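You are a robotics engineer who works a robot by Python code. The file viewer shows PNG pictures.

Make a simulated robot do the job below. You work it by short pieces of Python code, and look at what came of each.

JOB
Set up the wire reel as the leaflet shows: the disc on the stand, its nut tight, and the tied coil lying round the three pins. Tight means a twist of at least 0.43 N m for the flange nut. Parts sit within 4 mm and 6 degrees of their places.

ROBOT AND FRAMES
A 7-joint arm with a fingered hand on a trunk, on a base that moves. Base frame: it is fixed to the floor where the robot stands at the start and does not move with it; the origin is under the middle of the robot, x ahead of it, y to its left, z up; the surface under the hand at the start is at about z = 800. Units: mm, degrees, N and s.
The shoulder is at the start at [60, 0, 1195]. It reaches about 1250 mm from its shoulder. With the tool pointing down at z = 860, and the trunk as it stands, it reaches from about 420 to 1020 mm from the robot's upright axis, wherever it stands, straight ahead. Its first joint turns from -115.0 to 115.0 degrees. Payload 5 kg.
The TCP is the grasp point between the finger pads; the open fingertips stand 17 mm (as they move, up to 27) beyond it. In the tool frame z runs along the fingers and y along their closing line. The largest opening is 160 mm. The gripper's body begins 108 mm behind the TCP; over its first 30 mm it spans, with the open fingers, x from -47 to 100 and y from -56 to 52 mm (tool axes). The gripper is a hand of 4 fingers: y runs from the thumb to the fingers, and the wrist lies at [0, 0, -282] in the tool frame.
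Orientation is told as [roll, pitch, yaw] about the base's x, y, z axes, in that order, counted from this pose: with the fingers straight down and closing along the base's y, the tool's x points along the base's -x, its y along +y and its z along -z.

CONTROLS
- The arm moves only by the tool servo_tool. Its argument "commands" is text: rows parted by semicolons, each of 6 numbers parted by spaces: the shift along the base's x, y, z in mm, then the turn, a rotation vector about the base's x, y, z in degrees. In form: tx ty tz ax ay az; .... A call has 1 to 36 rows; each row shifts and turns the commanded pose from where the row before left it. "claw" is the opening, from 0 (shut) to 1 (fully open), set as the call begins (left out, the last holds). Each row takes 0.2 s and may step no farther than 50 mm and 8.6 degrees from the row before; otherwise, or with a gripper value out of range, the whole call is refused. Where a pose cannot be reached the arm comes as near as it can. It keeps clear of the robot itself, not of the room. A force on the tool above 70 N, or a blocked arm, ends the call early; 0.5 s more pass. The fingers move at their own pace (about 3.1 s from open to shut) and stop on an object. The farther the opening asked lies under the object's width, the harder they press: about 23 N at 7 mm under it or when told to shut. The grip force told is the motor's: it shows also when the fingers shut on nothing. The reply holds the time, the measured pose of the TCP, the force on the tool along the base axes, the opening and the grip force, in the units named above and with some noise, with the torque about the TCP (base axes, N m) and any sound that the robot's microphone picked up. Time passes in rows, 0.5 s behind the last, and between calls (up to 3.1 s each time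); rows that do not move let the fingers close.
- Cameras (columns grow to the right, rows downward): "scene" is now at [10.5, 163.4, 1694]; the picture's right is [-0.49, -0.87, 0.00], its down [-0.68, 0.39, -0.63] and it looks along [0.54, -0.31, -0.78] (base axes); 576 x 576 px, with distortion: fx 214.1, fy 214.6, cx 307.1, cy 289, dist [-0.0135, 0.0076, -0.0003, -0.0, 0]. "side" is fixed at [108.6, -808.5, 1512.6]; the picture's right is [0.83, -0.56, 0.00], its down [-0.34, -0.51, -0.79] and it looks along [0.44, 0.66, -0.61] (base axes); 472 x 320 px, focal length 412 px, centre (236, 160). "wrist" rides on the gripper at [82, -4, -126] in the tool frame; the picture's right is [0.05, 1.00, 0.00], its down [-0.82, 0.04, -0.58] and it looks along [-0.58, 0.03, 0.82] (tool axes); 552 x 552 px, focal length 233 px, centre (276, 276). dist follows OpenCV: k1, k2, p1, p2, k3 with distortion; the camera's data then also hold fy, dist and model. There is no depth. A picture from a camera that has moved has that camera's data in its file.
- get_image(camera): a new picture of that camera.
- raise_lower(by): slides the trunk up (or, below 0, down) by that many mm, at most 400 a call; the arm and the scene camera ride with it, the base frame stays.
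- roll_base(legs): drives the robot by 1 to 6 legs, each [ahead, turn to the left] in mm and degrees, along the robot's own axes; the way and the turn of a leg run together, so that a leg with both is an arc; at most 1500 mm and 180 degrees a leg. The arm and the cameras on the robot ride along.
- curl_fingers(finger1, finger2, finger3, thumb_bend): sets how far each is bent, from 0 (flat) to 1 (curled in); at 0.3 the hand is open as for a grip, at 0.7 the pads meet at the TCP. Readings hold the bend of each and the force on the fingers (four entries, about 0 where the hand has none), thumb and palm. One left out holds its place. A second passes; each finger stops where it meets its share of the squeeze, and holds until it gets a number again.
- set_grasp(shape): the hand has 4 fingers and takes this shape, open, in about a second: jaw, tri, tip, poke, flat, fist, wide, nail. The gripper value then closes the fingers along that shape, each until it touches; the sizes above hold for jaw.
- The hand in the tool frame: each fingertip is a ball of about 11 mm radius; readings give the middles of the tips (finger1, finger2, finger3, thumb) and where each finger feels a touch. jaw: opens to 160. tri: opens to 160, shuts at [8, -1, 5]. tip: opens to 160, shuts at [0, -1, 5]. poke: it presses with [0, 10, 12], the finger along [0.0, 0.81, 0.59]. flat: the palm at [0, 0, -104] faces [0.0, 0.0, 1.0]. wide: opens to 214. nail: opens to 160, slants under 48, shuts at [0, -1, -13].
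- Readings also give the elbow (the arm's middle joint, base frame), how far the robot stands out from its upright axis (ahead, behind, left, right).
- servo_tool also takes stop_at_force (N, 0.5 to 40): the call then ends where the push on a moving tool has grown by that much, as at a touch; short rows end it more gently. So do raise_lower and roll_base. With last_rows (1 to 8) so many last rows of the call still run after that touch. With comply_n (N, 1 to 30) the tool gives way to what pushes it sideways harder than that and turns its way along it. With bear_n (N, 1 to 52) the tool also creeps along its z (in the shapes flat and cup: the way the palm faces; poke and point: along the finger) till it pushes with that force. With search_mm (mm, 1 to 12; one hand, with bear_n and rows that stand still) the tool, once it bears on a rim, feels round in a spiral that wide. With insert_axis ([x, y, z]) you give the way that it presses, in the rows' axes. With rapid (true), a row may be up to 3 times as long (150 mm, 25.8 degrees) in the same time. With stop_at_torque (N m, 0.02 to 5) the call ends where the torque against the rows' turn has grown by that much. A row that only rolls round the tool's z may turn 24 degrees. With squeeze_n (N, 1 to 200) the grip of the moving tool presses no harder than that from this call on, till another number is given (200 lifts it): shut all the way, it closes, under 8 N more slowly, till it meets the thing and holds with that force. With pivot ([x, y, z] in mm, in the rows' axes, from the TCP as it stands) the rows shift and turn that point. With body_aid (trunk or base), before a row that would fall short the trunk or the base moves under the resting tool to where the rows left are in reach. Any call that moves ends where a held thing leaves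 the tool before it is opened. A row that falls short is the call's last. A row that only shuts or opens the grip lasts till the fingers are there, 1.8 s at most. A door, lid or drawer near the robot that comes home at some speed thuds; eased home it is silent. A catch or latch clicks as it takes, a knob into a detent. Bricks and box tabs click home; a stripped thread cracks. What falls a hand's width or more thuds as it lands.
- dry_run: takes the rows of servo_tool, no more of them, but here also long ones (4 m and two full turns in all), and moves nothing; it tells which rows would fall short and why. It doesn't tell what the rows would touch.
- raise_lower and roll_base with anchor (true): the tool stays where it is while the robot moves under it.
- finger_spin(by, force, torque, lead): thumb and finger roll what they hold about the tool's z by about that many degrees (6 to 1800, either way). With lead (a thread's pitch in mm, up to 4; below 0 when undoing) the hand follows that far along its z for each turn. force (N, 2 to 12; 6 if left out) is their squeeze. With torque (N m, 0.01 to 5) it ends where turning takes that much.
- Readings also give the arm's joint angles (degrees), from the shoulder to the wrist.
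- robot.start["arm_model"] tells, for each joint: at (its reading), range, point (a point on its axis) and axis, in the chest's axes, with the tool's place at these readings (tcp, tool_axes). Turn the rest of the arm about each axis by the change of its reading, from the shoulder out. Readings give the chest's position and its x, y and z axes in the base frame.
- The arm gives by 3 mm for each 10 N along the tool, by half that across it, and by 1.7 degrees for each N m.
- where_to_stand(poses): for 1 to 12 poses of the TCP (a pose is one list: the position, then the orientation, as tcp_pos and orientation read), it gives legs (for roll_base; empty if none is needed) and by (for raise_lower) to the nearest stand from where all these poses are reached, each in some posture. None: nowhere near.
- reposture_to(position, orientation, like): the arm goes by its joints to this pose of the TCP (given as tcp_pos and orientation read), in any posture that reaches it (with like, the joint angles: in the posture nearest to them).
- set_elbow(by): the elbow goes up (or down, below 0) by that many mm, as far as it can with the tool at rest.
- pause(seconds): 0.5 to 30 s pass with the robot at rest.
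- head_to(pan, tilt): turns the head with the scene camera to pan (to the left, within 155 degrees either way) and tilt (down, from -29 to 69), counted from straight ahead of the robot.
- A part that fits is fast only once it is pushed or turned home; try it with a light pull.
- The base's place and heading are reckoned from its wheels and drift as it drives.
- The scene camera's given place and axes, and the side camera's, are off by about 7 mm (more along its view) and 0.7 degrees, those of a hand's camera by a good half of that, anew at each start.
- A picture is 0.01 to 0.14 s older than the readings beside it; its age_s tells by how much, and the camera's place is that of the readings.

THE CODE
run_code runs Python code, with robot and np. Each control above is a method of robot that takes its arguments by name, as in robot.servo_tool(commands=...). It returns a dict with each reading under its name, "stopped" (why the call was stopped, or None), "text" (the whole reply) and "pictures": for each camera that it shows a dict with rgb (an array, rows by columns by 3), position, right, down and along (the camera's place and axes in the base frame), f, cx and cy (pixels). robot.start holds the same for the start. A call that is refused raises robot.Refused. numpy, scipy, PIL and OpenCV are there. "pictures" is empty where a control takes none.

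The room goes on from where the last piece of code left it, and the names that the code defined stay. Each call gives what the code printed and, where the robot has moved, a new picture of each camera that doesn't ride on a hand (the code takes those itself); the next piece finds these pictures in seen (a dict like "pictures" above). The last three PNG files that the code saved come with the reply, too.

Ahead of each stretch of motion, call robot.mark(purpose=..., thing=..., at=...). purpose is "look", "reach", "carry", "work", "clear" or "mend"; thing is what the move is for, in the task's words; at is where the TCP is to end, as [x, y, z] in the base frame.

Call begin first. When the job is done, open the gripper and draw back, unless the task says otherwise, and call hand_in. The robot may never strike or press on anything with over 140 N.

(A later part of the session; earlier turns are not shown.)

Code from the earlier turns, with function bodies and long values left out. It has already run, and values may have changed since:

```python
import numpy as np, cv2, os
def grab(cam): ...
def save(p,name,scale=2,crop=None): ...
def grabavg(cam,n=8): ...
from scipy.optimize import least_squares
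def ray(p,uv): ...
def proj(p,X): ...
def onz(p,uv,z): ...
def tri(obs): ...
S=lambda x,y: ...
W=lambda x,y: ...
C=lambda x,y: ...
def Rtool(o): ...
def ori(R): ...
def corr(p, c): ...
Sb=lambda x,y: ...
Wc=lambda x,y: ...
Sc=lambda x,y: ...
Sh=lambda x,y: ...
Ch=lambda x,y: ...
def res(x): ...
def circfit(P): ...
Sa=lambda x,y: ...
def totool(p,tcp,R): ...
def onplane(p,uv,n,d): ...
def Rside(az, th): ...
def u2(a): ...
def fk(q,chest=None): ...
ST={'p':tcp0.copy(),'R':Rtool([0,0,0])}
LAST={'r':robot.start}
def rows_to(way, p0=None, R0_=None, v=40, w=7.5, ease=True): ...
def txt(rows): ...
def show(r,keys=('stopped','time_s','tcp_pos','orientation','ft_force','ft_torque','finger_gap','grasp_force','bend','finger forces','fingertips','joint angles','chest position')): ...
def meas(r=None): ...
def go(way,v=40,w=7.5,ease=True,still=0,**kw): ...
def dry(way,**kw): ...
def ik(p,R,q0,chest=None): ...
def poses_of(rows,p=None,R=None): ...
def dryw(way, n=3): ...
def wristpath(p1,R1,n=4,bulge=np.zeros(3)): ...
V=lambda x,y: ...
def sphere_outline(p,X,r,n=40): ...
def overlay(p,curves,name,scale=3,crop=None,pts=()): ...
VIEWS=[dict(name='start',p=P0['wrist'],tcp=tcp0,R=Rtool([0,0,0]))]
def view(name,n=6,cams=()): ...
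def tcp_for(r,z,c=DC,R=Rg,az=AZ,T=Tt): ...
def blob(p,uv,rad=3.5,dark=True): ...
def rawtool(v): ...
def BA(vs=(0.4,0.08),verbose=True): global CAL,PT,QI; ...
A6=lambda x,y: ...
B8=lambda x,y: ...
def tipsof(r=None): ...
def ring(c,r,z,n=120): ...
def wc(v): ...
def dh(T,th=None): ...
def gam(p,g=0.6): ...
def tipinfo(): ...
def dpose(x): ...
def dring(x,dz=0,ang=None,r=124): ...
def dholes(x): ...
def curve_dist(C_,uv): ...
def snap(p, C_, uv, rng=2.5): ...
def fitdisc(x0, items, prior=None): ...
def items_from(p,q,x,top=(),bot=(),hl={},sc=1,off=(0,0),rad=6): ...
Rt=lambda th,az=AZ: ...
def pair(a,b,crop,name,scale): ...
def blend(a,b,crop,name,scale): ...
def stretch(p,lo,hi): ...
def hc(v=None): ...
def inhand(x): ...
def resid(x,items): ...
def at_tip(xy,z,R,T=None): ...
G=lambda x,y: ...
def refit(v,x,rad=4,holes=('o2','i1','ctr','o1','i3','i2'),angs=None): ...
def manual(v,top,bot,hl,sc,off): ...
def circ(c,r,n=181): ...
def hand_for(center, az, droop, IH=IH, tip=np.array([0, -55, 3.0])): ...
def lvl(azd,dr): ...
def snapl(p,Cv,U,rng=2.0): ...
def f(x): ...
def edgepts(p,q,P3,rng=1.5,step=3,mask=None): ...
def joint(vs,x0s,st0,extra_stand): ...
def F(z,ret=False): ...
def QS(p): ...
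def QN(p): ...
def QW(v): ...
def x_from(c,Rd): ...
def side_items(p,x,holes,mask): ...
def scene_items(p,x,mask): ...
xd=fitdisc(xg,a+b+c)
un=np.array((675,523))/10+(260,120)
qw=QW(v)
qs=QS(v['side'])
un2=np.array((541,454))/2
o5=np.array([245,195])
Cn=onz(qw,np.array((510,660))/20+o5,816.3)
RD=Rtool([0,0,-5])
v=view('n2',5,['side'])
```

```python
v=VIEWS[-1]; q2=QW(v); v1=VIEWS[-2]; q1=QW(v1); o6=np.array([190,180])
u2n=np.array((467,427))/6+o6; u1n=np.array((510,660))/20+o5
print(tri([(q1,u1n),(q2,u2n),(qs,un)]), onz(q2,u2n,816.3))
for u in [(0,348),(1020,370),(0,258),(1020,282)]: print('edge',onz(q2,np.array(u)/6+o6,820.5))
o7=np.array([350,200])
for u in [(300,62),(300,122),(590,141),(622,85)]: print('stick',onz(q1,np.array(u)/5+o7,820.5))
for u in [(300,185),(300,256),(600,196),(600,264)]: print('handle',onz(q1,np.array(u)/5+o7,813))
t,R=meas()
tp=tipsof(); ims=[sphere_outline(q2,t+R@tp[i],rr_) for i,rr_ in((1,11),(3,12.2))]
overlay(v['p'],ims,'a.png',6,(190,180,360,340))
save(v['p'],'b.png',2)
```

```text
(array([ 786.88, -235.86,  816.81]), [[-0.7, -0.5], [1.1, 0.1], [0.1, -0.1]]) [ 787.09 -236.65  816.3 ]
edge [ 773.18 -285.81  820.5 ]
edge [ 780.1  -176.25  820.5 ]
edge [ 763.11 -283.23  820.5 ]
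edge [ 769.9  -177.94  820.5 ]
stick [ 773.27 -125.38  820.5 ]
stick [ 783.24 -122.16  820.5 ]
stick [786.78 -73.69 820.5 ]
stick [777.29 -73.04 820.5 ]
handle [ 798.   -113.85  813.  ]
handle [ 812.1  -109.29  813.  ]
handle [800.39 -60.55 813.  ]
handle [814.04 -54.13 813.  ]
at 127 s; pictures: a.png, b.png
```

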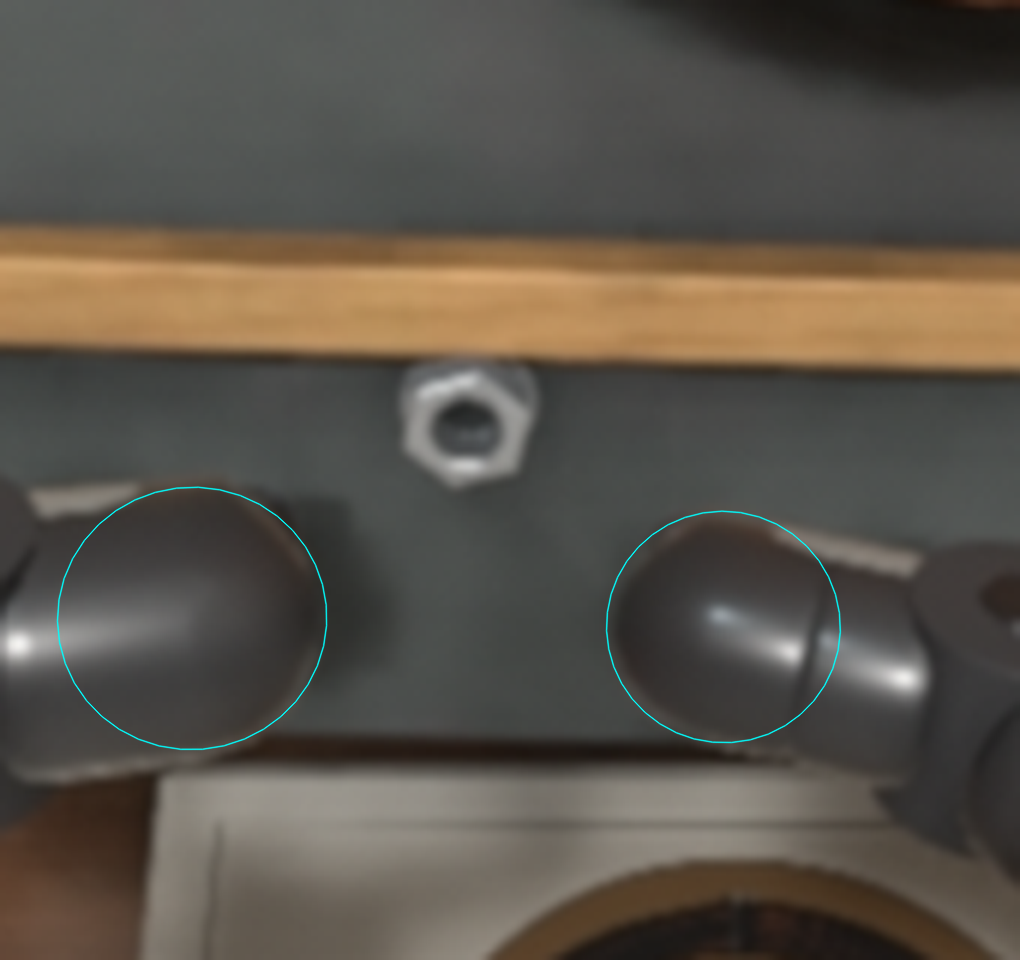

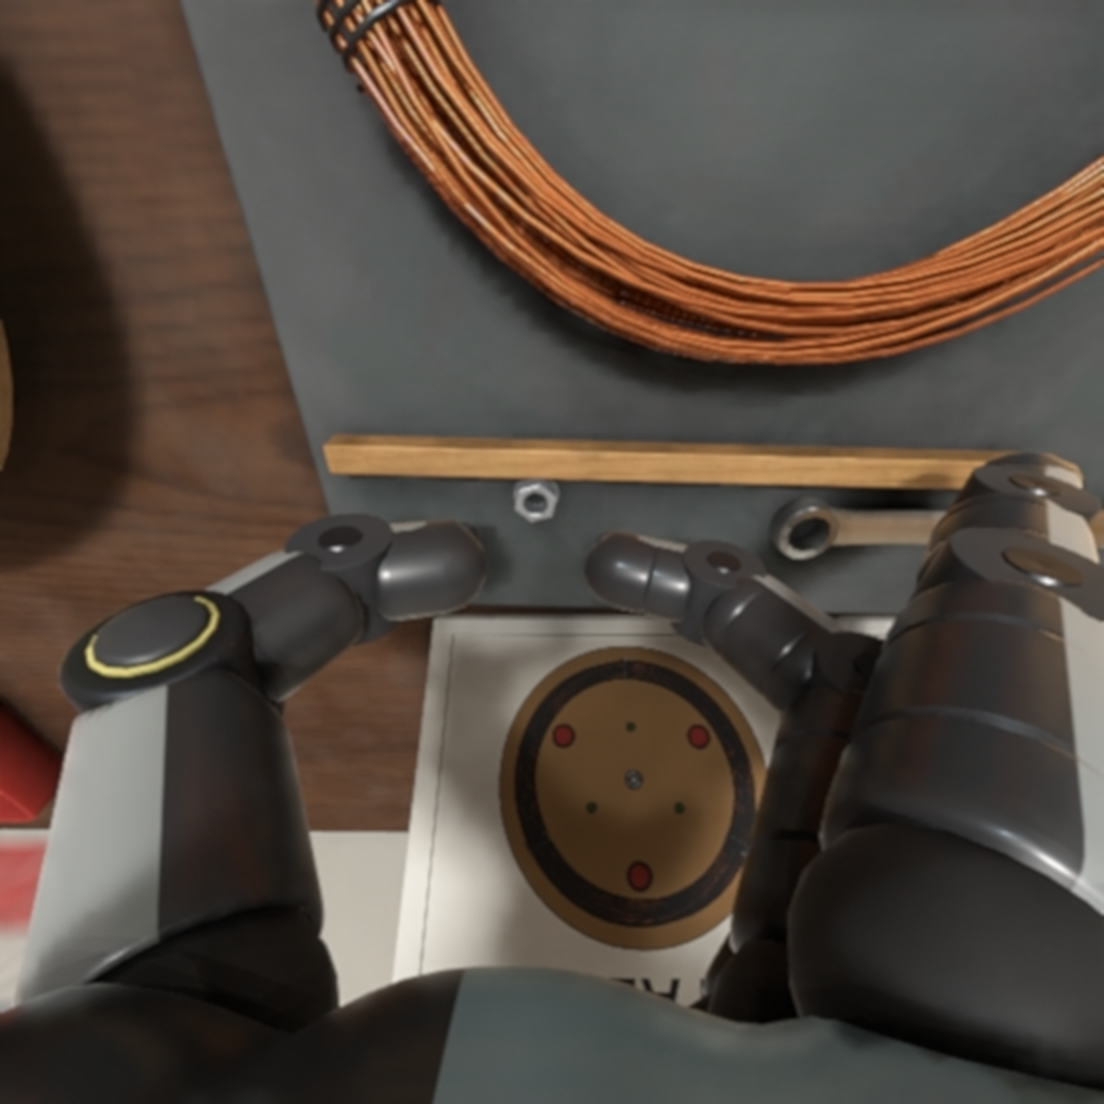

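```python
RD=Rtool([1.3,0,-1.2])
r=go([(np.array([789,-234.7,824]),RD),(np.array([789,-234.7,803]),RD)],v=3.5,w=1.2,ease=False,stop_at_force=2.5); tipinfo()
v=view('n3',4,['side']); save(v['p'],'a.png',6,(190,190,360,340)); save(v['p'],'b.png',2)
```

```text
stopped: stopped in row 11: the force on the tool changed by as much as was asked; the commanded pose now lies on the row's line, as far along as the tool got | time_s: 129.9 | tcp_pos: [789.4, -235.3, 808.6] | orientation: [0.8, -0.2, -1.8] | ft_force: [0.5, 0.1, 1.0] | ft_torque: [-0.03, 0.01, 0.01] | finger_gap: 27.4 | grasp_force: 0.0 | bend: [0.03, 0.68, 0.02, 0.54] | finger forces: [0.0, 0.2, 0.1, 0.0, 0.6, 0.1] | fingertips: [[29.3, 121.6, -12.5], [0.5, 23.9, -12.4], [-30.1, 124.3, -15.0], [0.3, -25.8, -13.9]] | joint angles: [0.1, 62.2, -28.8, 83.4, -141.3, -44.7, 47.6] | chest position: [-1.2, 0.7, 1197.3]
  extra {'touch': [None, None, None, [0.6, -26.3, -2.7]], "joints allow a turn about the tool's z of": [140.0, -230.0], 'stopped in row 11': "the force on the tool changed by as much as was asked; the commanded pose now lies on the row's line, as far along as the tool got"}
tips world [[763.9, -113.0, 822.7], [789.6, -211.6, 821.3], [823.3, -112.2, 825.4], [788.2, -261.3, 822.1]] r [375.65 290.84 395.41 245.7 ]
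at 130 s; pictures: scene, side, a.png, b.png
```

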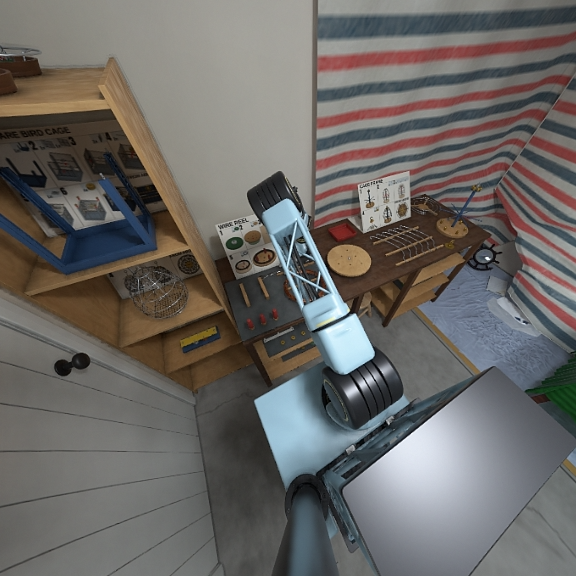

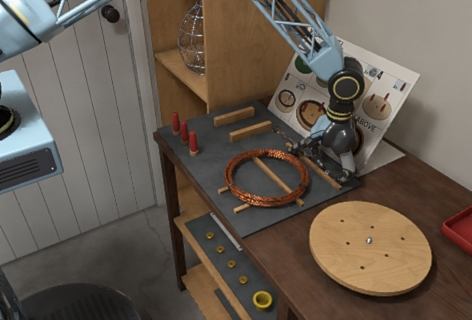

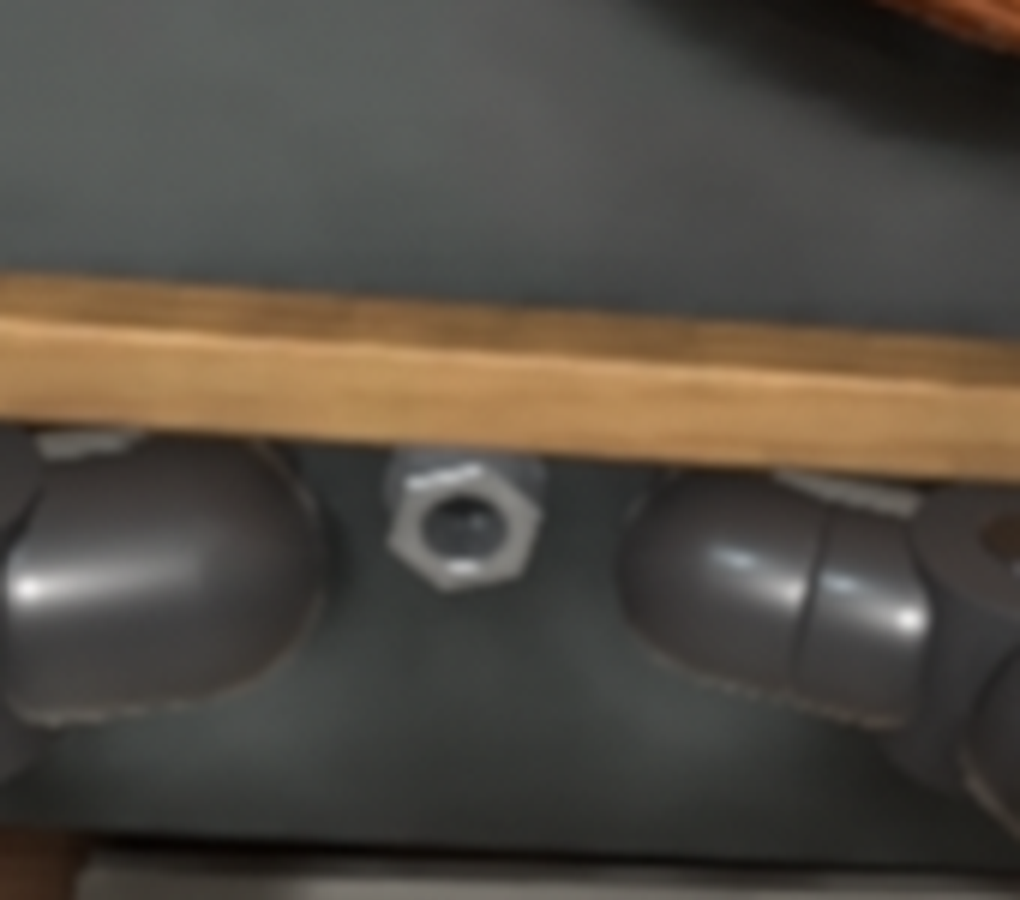

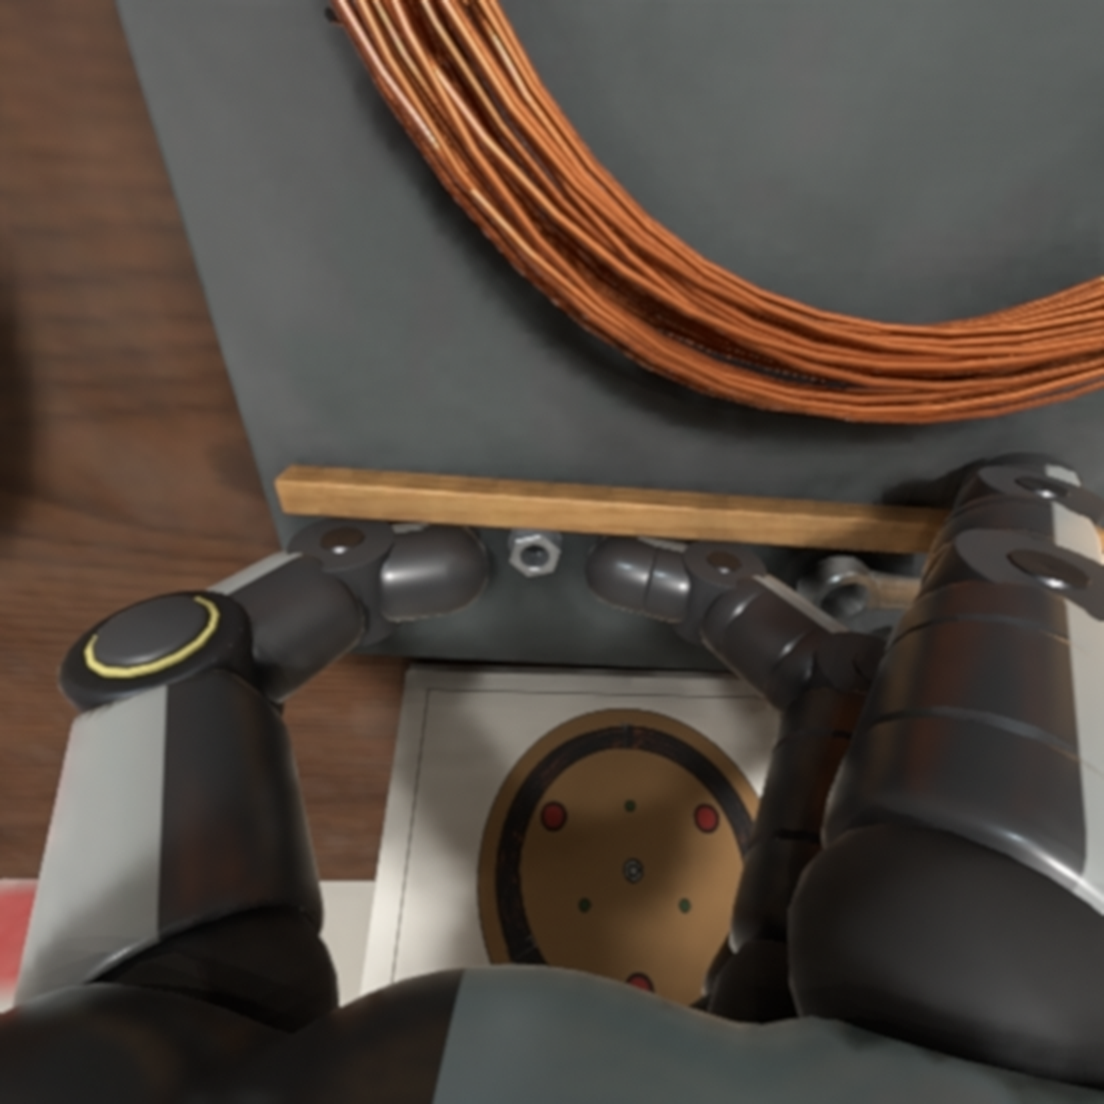

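```python
r=robot.servo_tool(commands=txt(np.zeros((6,6))),claw=0,squeeze_n=5,bear_n=3); LAST['r']=r; show(r); ST['p'],ST['R']=meas(r)
v=view('n4',4); save(v['p'],'a.png',10,(220,235,320,320))
```

```text
stopped: None | time_s: 132.0 | tcp_pos: [789.0, -233.8, 807.9] | orientation: [1.8, -0.2, -1.7] | ft_force: [0.4, 1.3, 6.5] | ft_torque: [0.57, -0.04, 0.06] | finger_gap: 7.1 | grasp_force: 4.7 | bend: [0.1, 0.74, 0.12, 0.58] | finger forces: [2.0, 3.5, 3.1, 0.0, 3.5, 0.1] | fingertips: [[30.6, 115.0, -6.9], [-0.1, 12.9, -11.6], [-30.1, 113.3, -6.5], [0.1, -19.6, -13.3]] | joint angles: [0.6, 62.0, -28.3, 83.4, -141.0, -45.1, 47.1] | chest position: [-1.5, 0.9, 1197.3]
  extra {'mean force': [-0.14, 0.23, 3.73], 'touch': [[29.3, 113.5, 3.3], [1.0, 4.5, -8.2], [-31.2, 111.3, 2.9], [0.1, -9.2, -7.9]], "joints allow a turn about the tool's z of": [140.0, -230.0]}
at 132 s; pictures: scene, side, a.png
```

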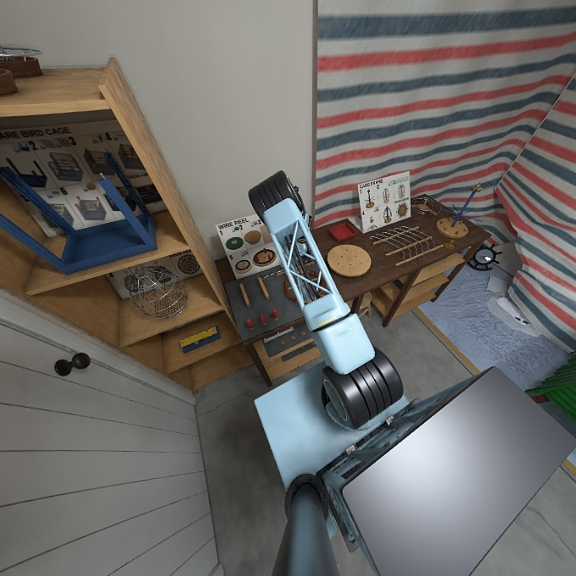

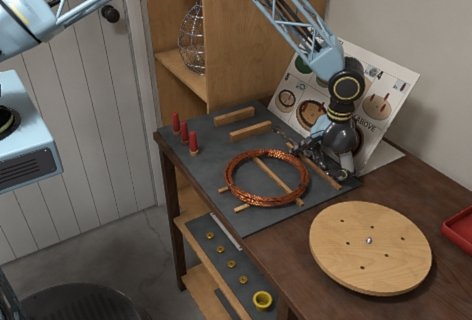

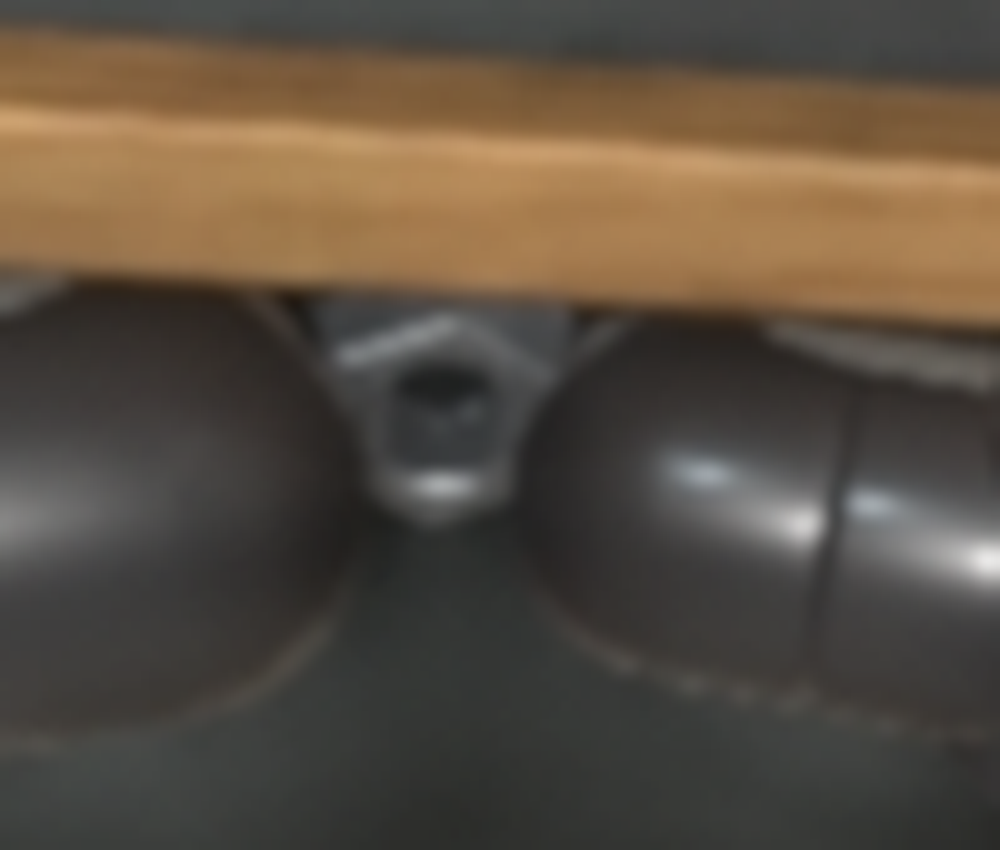

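```python
robot.mark(purpose='carry',thing='flange nut',at=[669.,-476.,856.])
RN=Rtool([1.0,0,-2])
r=go([(ST['p']+[0,0,32],None)],v=8,ease=False)
print(r['finger forces'])
if r['finger forces'][1]>1.5 and r['finger_gap']>3:
    r=go([(ST['p']+[-8,-15,32],RN),(np.array([715,-385,895]),RN),(np.array([669.5,-475.5,876]),RN)],v=28,still=2)
v=view('n5',5,['side']); save(v['p'],'a.png',10,(220,210,320,320)); save(v['p'],'b.png',2)
```

```text
stopped: None | time_s: 133.3 | tcp_pos: [791.4, -233.9, 839.1] | orientation: [0.9, 0.0, -1.7] | ft_force: [-0.2, -0.1, 0.6] | ft_torque: [0.0, 0.05, 0.02] | finger_gap: 5.2 | grasp_force: 4.8 | bend: [0.12, 0.74, 0.22, 0.58] | finger forces: [0.0, 3.6, 0.0, 0.0, 3.6, 0.0] | fingertips: [[30.4, 110.4, -3.6], [-0.1, 10.3, -12.5], [-30.0, 101.3, 1.9], [0.0, -18.2, -13.8]] | joint angles: [-0.9, 60.0, -30.3, 84.0, -141.9, -46.9, 48.0] | chest position: [-1.0, 0.7, 1197.3]
  extra {'touch': [None, [1.4, 3.4, -2.8], None, [0.8, -8.6, -2.7]], "joints allow a turn about the tool's z of": [140.0, -230.0]}
[0.0, 3.6, 0.0, 0.0, 3.6, 0.0]
stopped: None | time_s: 136.1 | tcp_pos: [668.7, -478.1, 874.5] | orientation: [0.2, 0.3, -1.5] | ft_force: [0.1, -0.2, 0.4] | ft_torque: [-0.04, 0.04, -0.02] | finger_gap: 5.2 | grasp_force: 4.7 | bend: [0.12, 0.74, 0.22, 0.58] | finger forces: [0.1, 3.6, 0.0, 0.1, 3.4, 0.0] | fingertips: [[30.4, 110.4, -3.6], [-0.1, 10.3, -12.5], [-30.0, 101.3, 1.9], [0.0, -18.2, -13.8]] | joint angles: [16.6, 59.1, -35.1, 83.0, -140.5, -51.0, 27.6] | chest position: [-1.1, 0.6, 1197.0]
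  extra {'mean force': [-0.15, -0.53, -0.26], 'touch': [None, [0.8, 3.7, -3.3], None, [1.1, -9.7, -3.2]], "joints allow a turn about the tool's z of": [160.0, -210.0]}
at 136 s; pictures: scene, side, a.png, b.png
```

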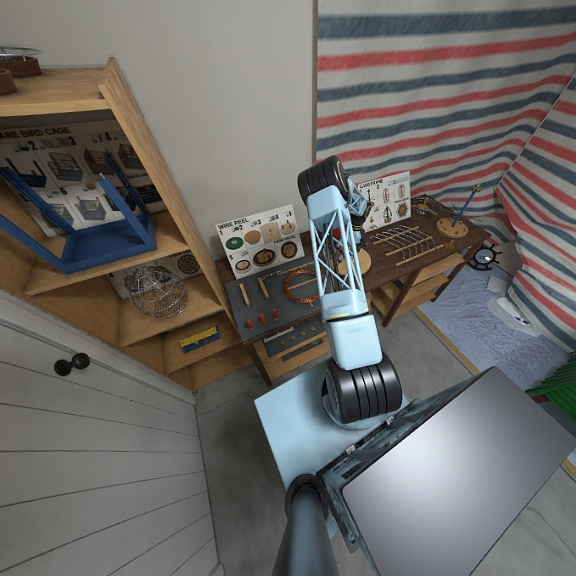

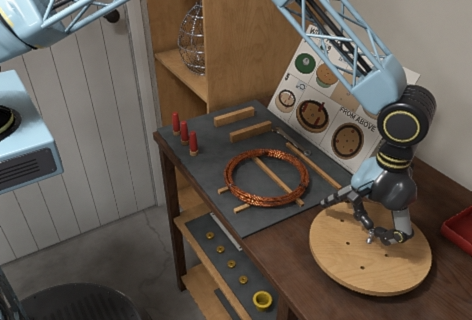

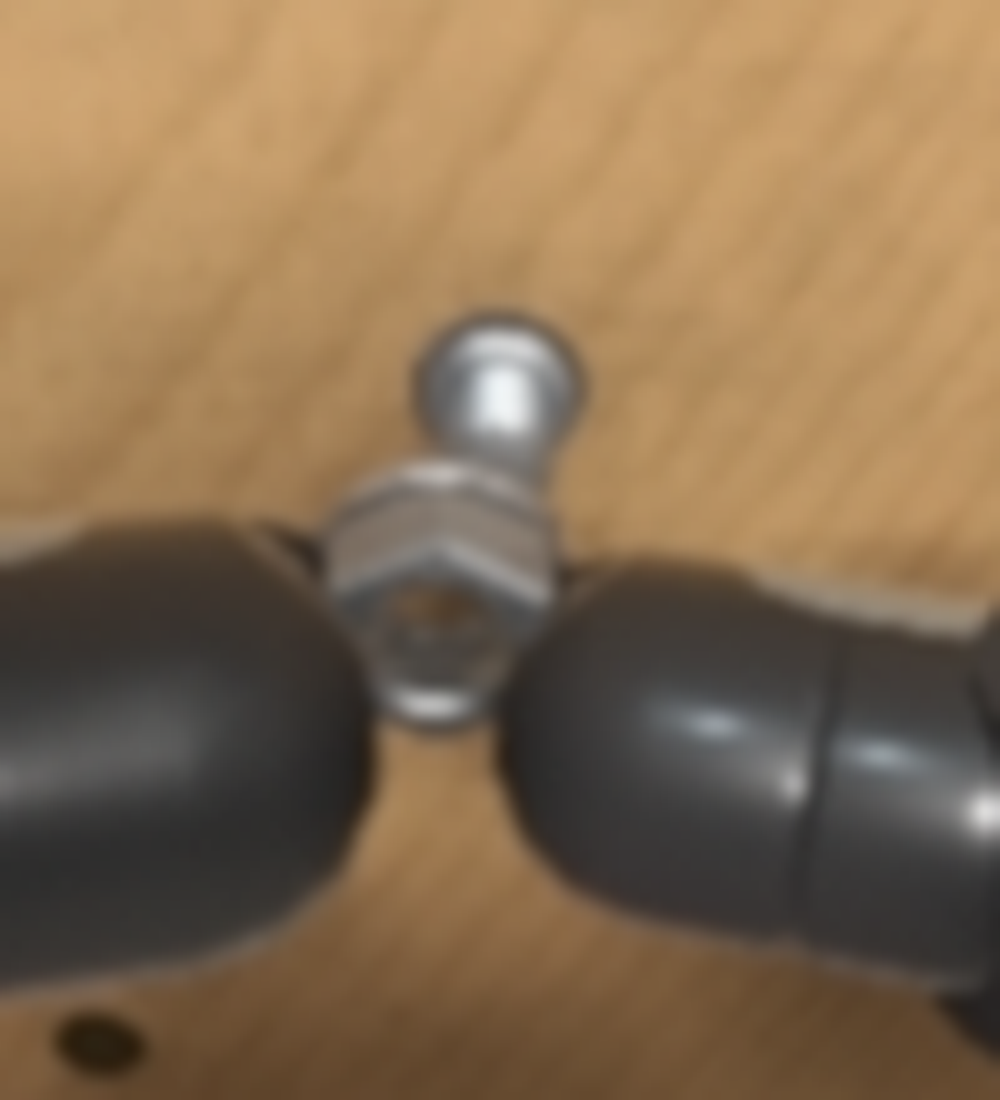

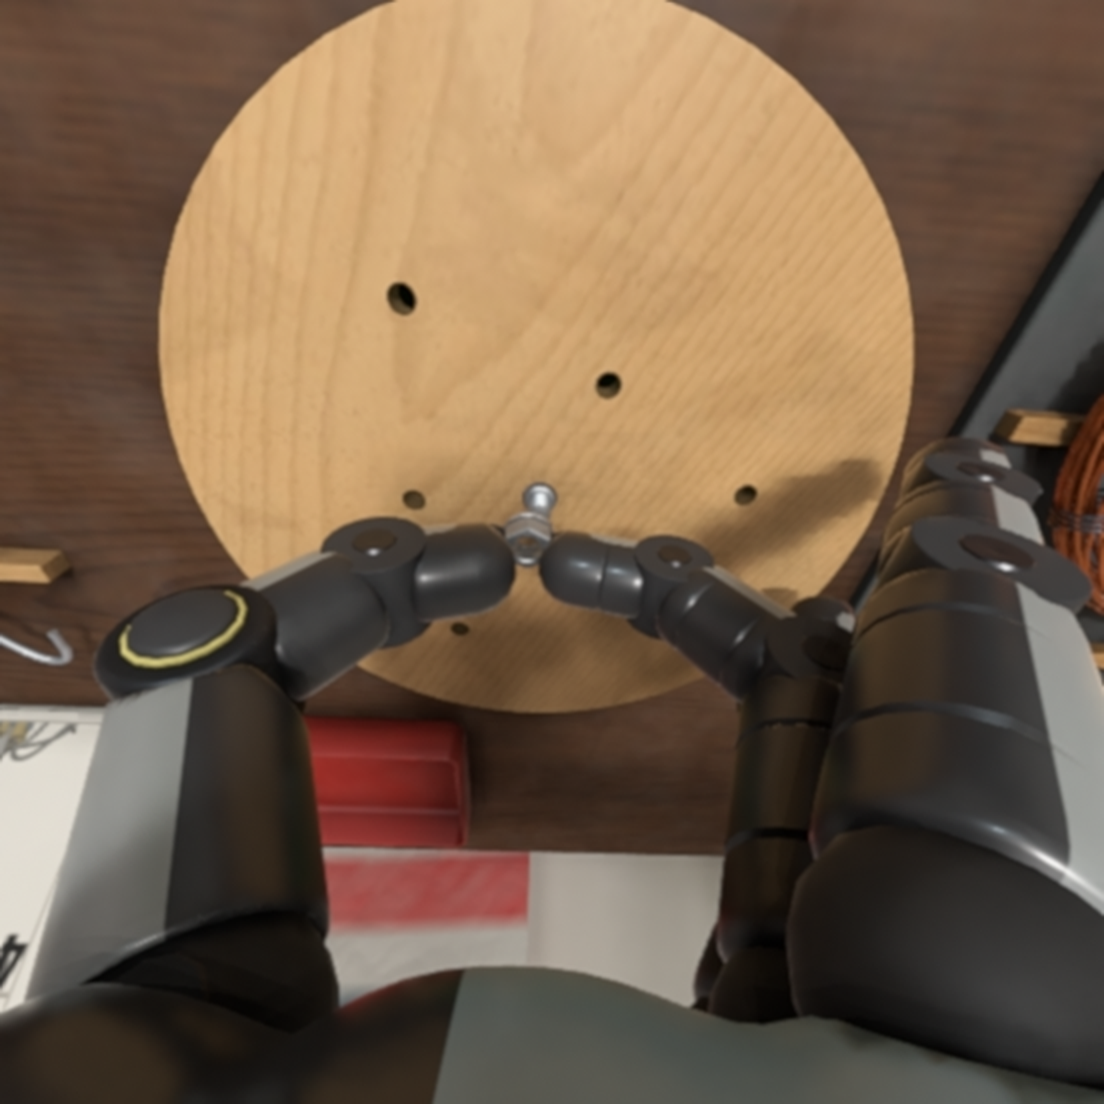

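```python
v=VIEWS[-1]; pw=grabavg('wrist',12); ps=grabavg('side',12)
save(gam(pw,0.75),'a.png',24,(243,238,287,290)); save(gam(ps,0.8),'b.png',22,(350,215,395,255))
save(gam(VIEWS[-2]['p'],0.75),'c.png',24,(243,250,287,295))
```

```text
at 136 s; pictures: a.png, b.png, c.png
```

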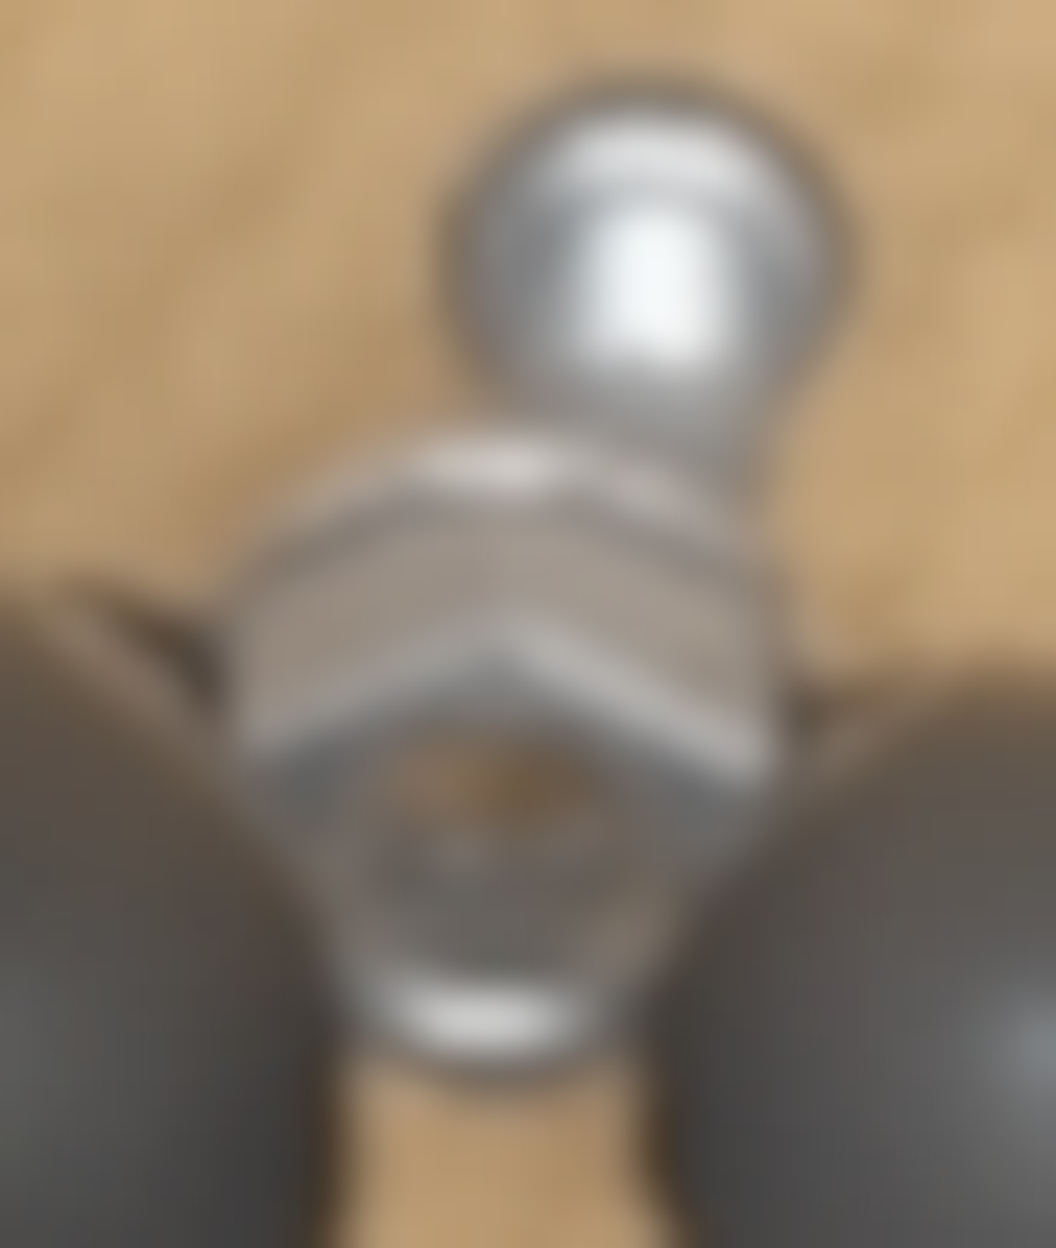

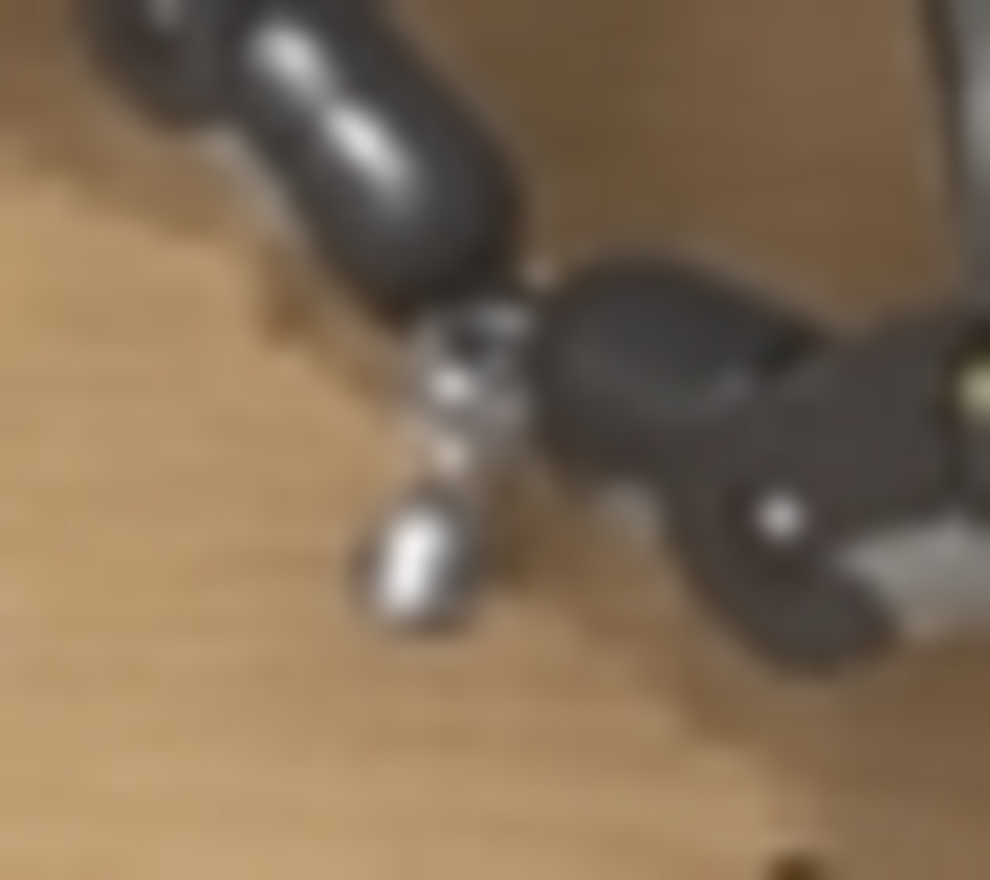

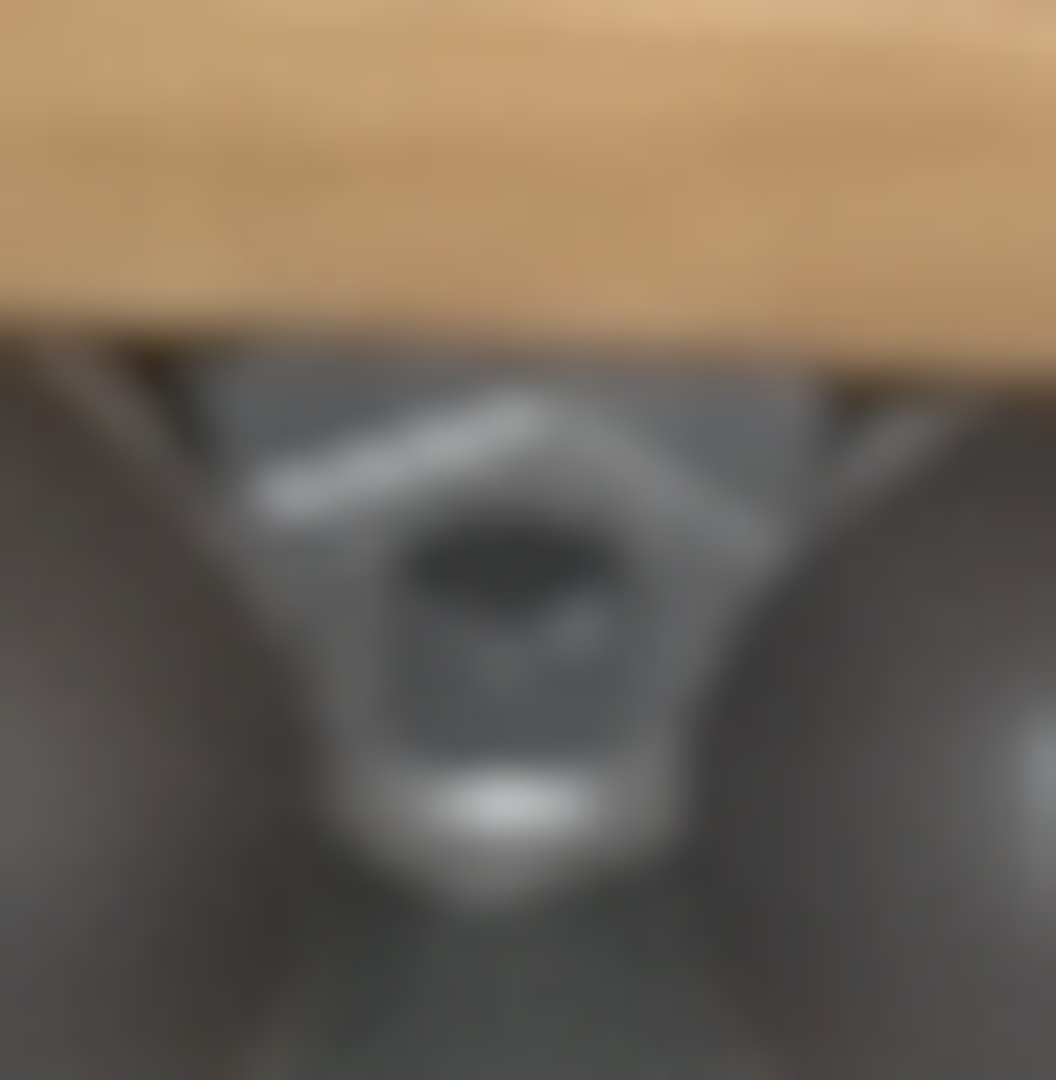

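```python
v=VIEWS[-1]; qw=QW(v); qs=QS(ps); t,R=meas(); o8=np.array([243,238])
v4=VIEWS[-2]; q4=QW(v4); N4=onz(q4,np.array((515,640))/24+(243,250),816.5); n4t=v4['R'].T@(N4-v4['tcp']); print('nut on board in tool',n4t)
uN=np.array((497,855))/24+o8
NW=onplane(qw,uN,R[:,0],R[:,0]@t+n4t[0]); print('nut top',NW,R.T@(NW-t))
print('tri nut',tri([(qw,uN),(qs,np.array((475,345))/22+(350,215))]))
uS=np.array((648,270))/24+o8
hl={'o1':(402,298),'i1':(608,384),'i2':(414,499),'o2':(745,495),'o3':(460,629)}
it=[(qw,k,blob(v['p'],np.array(u)/2,8 if k in('o1','i1') else 6.5),0.4) for k,u in hl.items()]+[(qw,'ctr',uS,0.4)]
it+=[(qw,'top',u,0.4) for u in edgepts(v['p'],qw,dring(xd),3,3,lambda u,P:(u[1]<215 or (u[0]<130 and u[1]<280) or (u[1]>345 and 200<u[0]<330)))]
x17=fitdisc(xd+[0,0,0,.3,.3,0],it); print(onz(qw,uS,x17[2]))
print('tri stud',tri([(qw,uS),(qs,np.array((415,575))/22+(350,215))]))
print(ST['p'],t,ori(ST['R']))
```

```text
nut on board in tool [ 2.01 -2.48 -8.69]
nut top [ 666.64 -481.09  880.13] [ 2.01 -3.02 -5.63]
tri nut (array([ 662.06, -480.71,  885.89]), [[0.3, -0.9], [0.2, -0.2]])
disc [ 669.82 -477.77  843.94    0.27   -0.21  -25.77] rms 0.48 sd [0.1  0.13 0.09 0.11 0.09 0.17]
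[ 669.91 -477.77  843.94]
tri stud (array([ 667.97, -477.67,  847.24]), [[0.1, -0.2], [0.0, -0.1]])
[ 669.5 -475.5  876. ] [ 668.7 -478.1  874.5] [ 1.  0. -2.]
at 136 s; pictures: none, as the robot has not moved
```

```python
STUD=np.array([669.9,-477.8,855.4]); NB=np.array([1.7,-3.0,2.5])
def cmd_for(p_meas,R_meas):
    # command that gives this measured pose, with the present offsets
    t,R=meas(); dR=ST['R']@R.T
    return np.array(p_meas)+(ST['p']-t), dR@R_meas
Rm=Rtool([2.5,0,-1.5]); pm=STUD+[0,0,2.7]-Rm@NB; print(pm)
pc,Rc=cmd_for(pm,Rm); print(pc,ori(Rc))
r=go([(pc+[0,0,5],Rc),(pc,Rc)],v=3,w=0.8,still=2); tipinfo()
v=view('n6',8,['side']); save(gam(v['p'],0.75),'a.png',20,(240,245,290,295)); save(gam(v['side'],0.8),'b.png',22,(350,215,395,255))
qw=QW(v); t,R=meas()
def discfit_w(v,x0,holes=('o1','i1','o2'),mask=lambda u,P:(u[1]<200)):
    qw=QW(v); H=dholes(x0)
    it=[(qw,k,blob(v['p'],proj(qw,H[k]),9 if k in('o1','i1') else 7),0.4) for k in holes]
    it+=[(qw,'top',u,0.4) for u in edgepts(v['p'],qw,dring(x0),3,3,mask)]
    return fitdisc(x0,it)
x18=discfit_w(v,x17); print('nut bottom',t+R@NB)
```

```text
[ 671.68 -474.96  860.73]
[ 672.48 -472.36  862.23] [ 3.3 -0.3 -2. ]
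stopped: None | time_s: 138.0 | tcp_pos: [671.4, -474.8, 859.2] | orientation: [2.0, 0.0, -1.7] | ft_force: [0.4, 0.1, -0.1] | ft_torque: [0.03, 0.04, 0.0] | finger_gap: 5.3 | grasp_force: 4.8 | bend: [0.12, 0.74, 0.22, 0.58] | finger forces: [0.1, 4.4, 0.0, 0.0, 4.4, 0.0] | fingertips: [[30.4, 110.4, -3.6], [-0.1, 10.3, -12.5], [-30.0, 101.3, 1.9], [0.0, -18.2, -13.8]] | joint angles: [17.8, 60.3, -33.9, 81.9, -139.3, -51.8, 26.8] | chest position: [-1.2, 0.5, 1197.0]
  extra {'mean force': [0.33, 0.23, -0.19], 'touch': [None, [1.3, 3.3, -3.0], None, [0.7, -8.7, -3.0]], "joints allow a turn about the tool's z of": [160.0, -210.0]}
tips world [[644.3, -363.7, 866.7], [671.8, -464.9, 872.1], [704.4, -374.4, 860.8], [670.8, -493.5, 872.4]] r [116.06  11.98 107.92  16.63]
disc [ 669.01 -478.22  842.6     0.15   -0.19  -25.91] rms 0.61 sd [0.16 0.19 0.32 0.16 0.32 0.18]
nut bottom [ 669.61 -477.66  856.6 ]
at 138 s; pictures: scene, side, a.png, b.png
```

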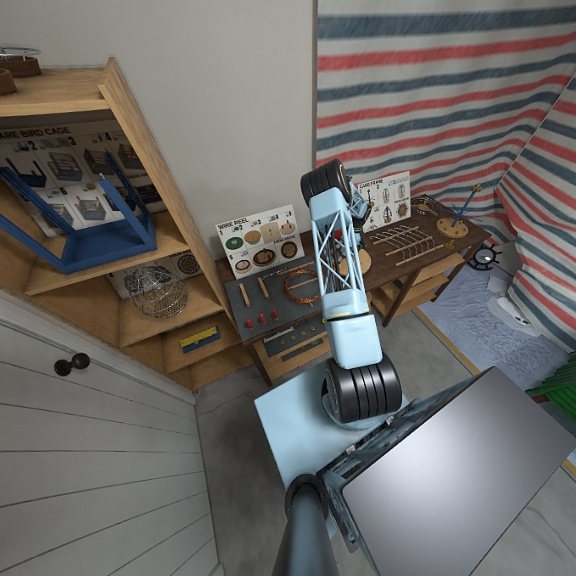

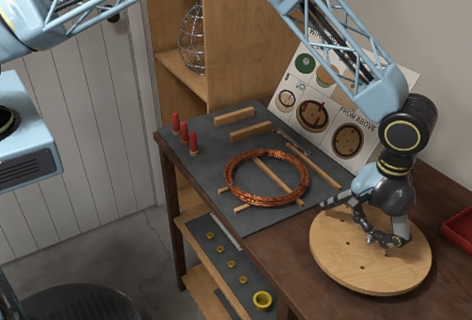

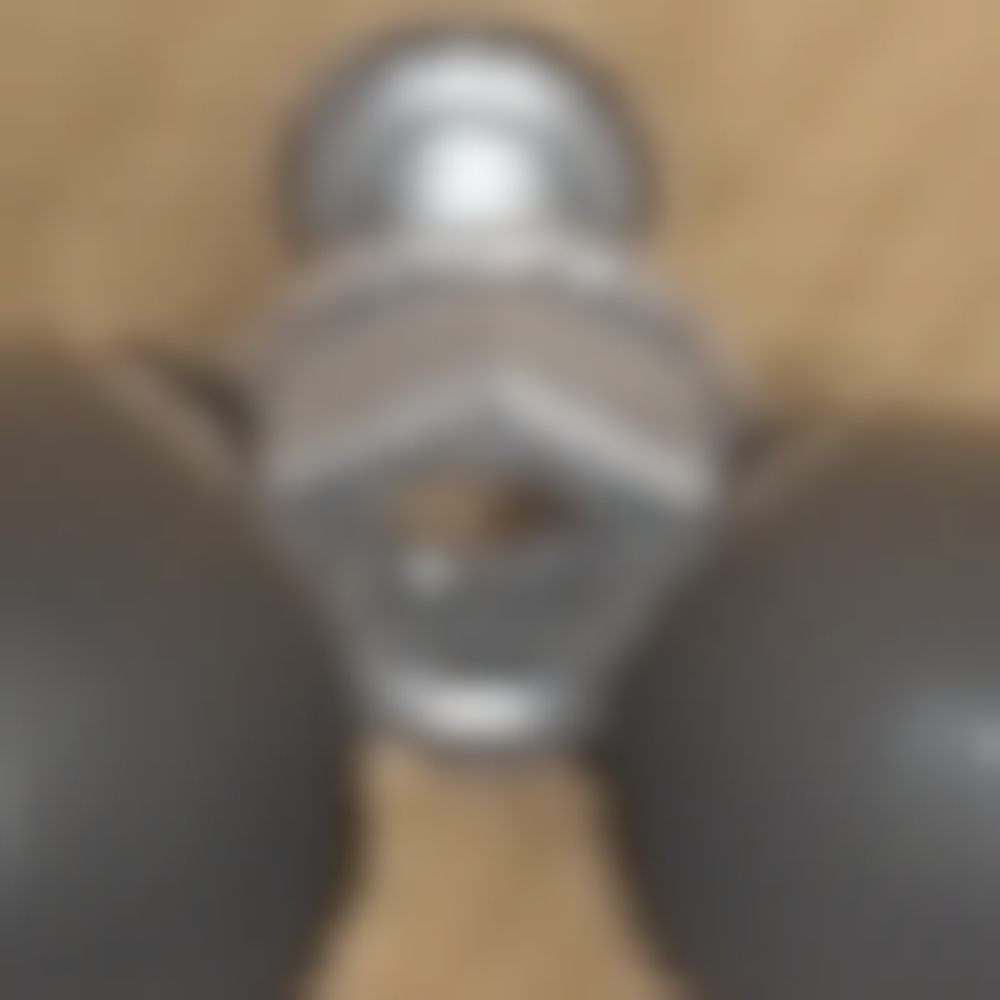

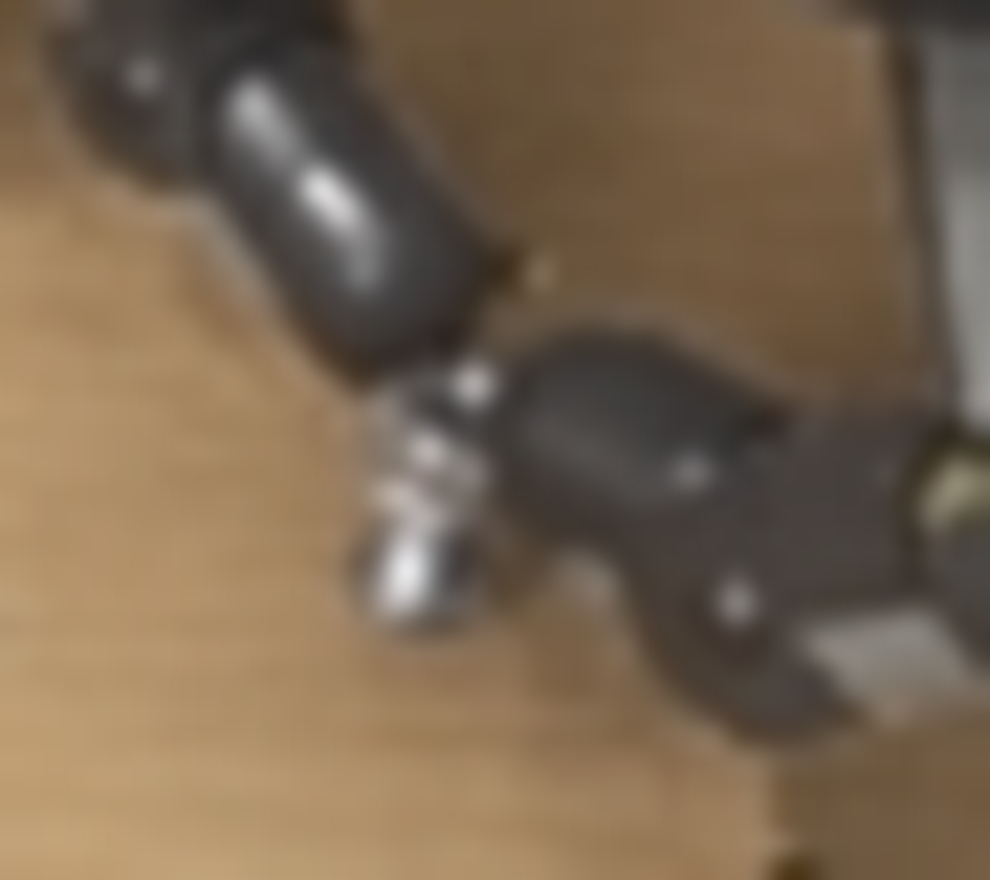

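```python
qs=QS(v['side']); o9=np.array([350,215])
B=np.r_[x18[:3]]; ub=proj(qs,B); 
for h in(0,11.5,14,22): print(h,(proj(qs,B+[0,0,h])-ub)*22)
print('nut model',(proj(qs,t+R@np.array([1.7,-3,-5.5]))-ub)*22, 'seen',np.array((435,408))-(415,575))
print('stud base in wrist',onz(qw,np.array((470,185))/20+(240,245),x18[2]))
J=np.array([(proj(qs,B+e)-ub)*22 for e in np.eye(3)]); print(J)
```

```text
0 [0. 0.]
11.5 [ 23.76 -80.89]
14 [ 28.98 -98.65]
22 [  45.8  -155.89]
nut model [  47.75 -160.31] seen [  20 -167]
stud base in wrist [ 668.94 -478.14  842.6 ]
[[ 7.14 -4.44]
 [-7.99 -6.63]
 [ 2.05 -6.98]]
at 138 s; pictures: none, as the robot has not moved
```

```python
ps=grabavg('side',16); qs=QS(ps)
a=side_items(ps,x18,['o1','i1','o2'],lambda u,P:P[1]<-520 or P[0]<600)
def fshift(d):
    r=[]; x=x18+np.r_[d[0],d[1],0,0,0,0]; H=dholes(x)
    for q,k,uv,s in a:
        if k=='top': r.append(curve_dist(proj(q,dring(x)),uv)/s)
        else: r+=list((proj(q,H[k])-uv)/s)
    return r
d=least_squares(fshift,[0.1,0.1],loss='soft_l1').x; print('disc in side cam shifted by',d)
qs2=dict(qs); qs2['position']=qs['position']-np.r_[d,0]
tp=tipsof(); cv=[sphere_outline(qs2,t+R@tp[i],rr_) for i,rr_ in((1,10.5),(3,11.8))]
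cv+=[proj(qs2,circ(B,6.3)),proj(qs2,circ(t+R@np.array([1.7,-3,-5.5]),4)),proj(qs2,circ(t+R@np.array([1.7,-3,2.5]),8.5))]
overlay(gam(ps,0.8),cv,'a.png',24,(350,215,395,255))
```

```text
disc in side cam shifted by [1.62 1.58]
at 138 s; pictures: a.png
```

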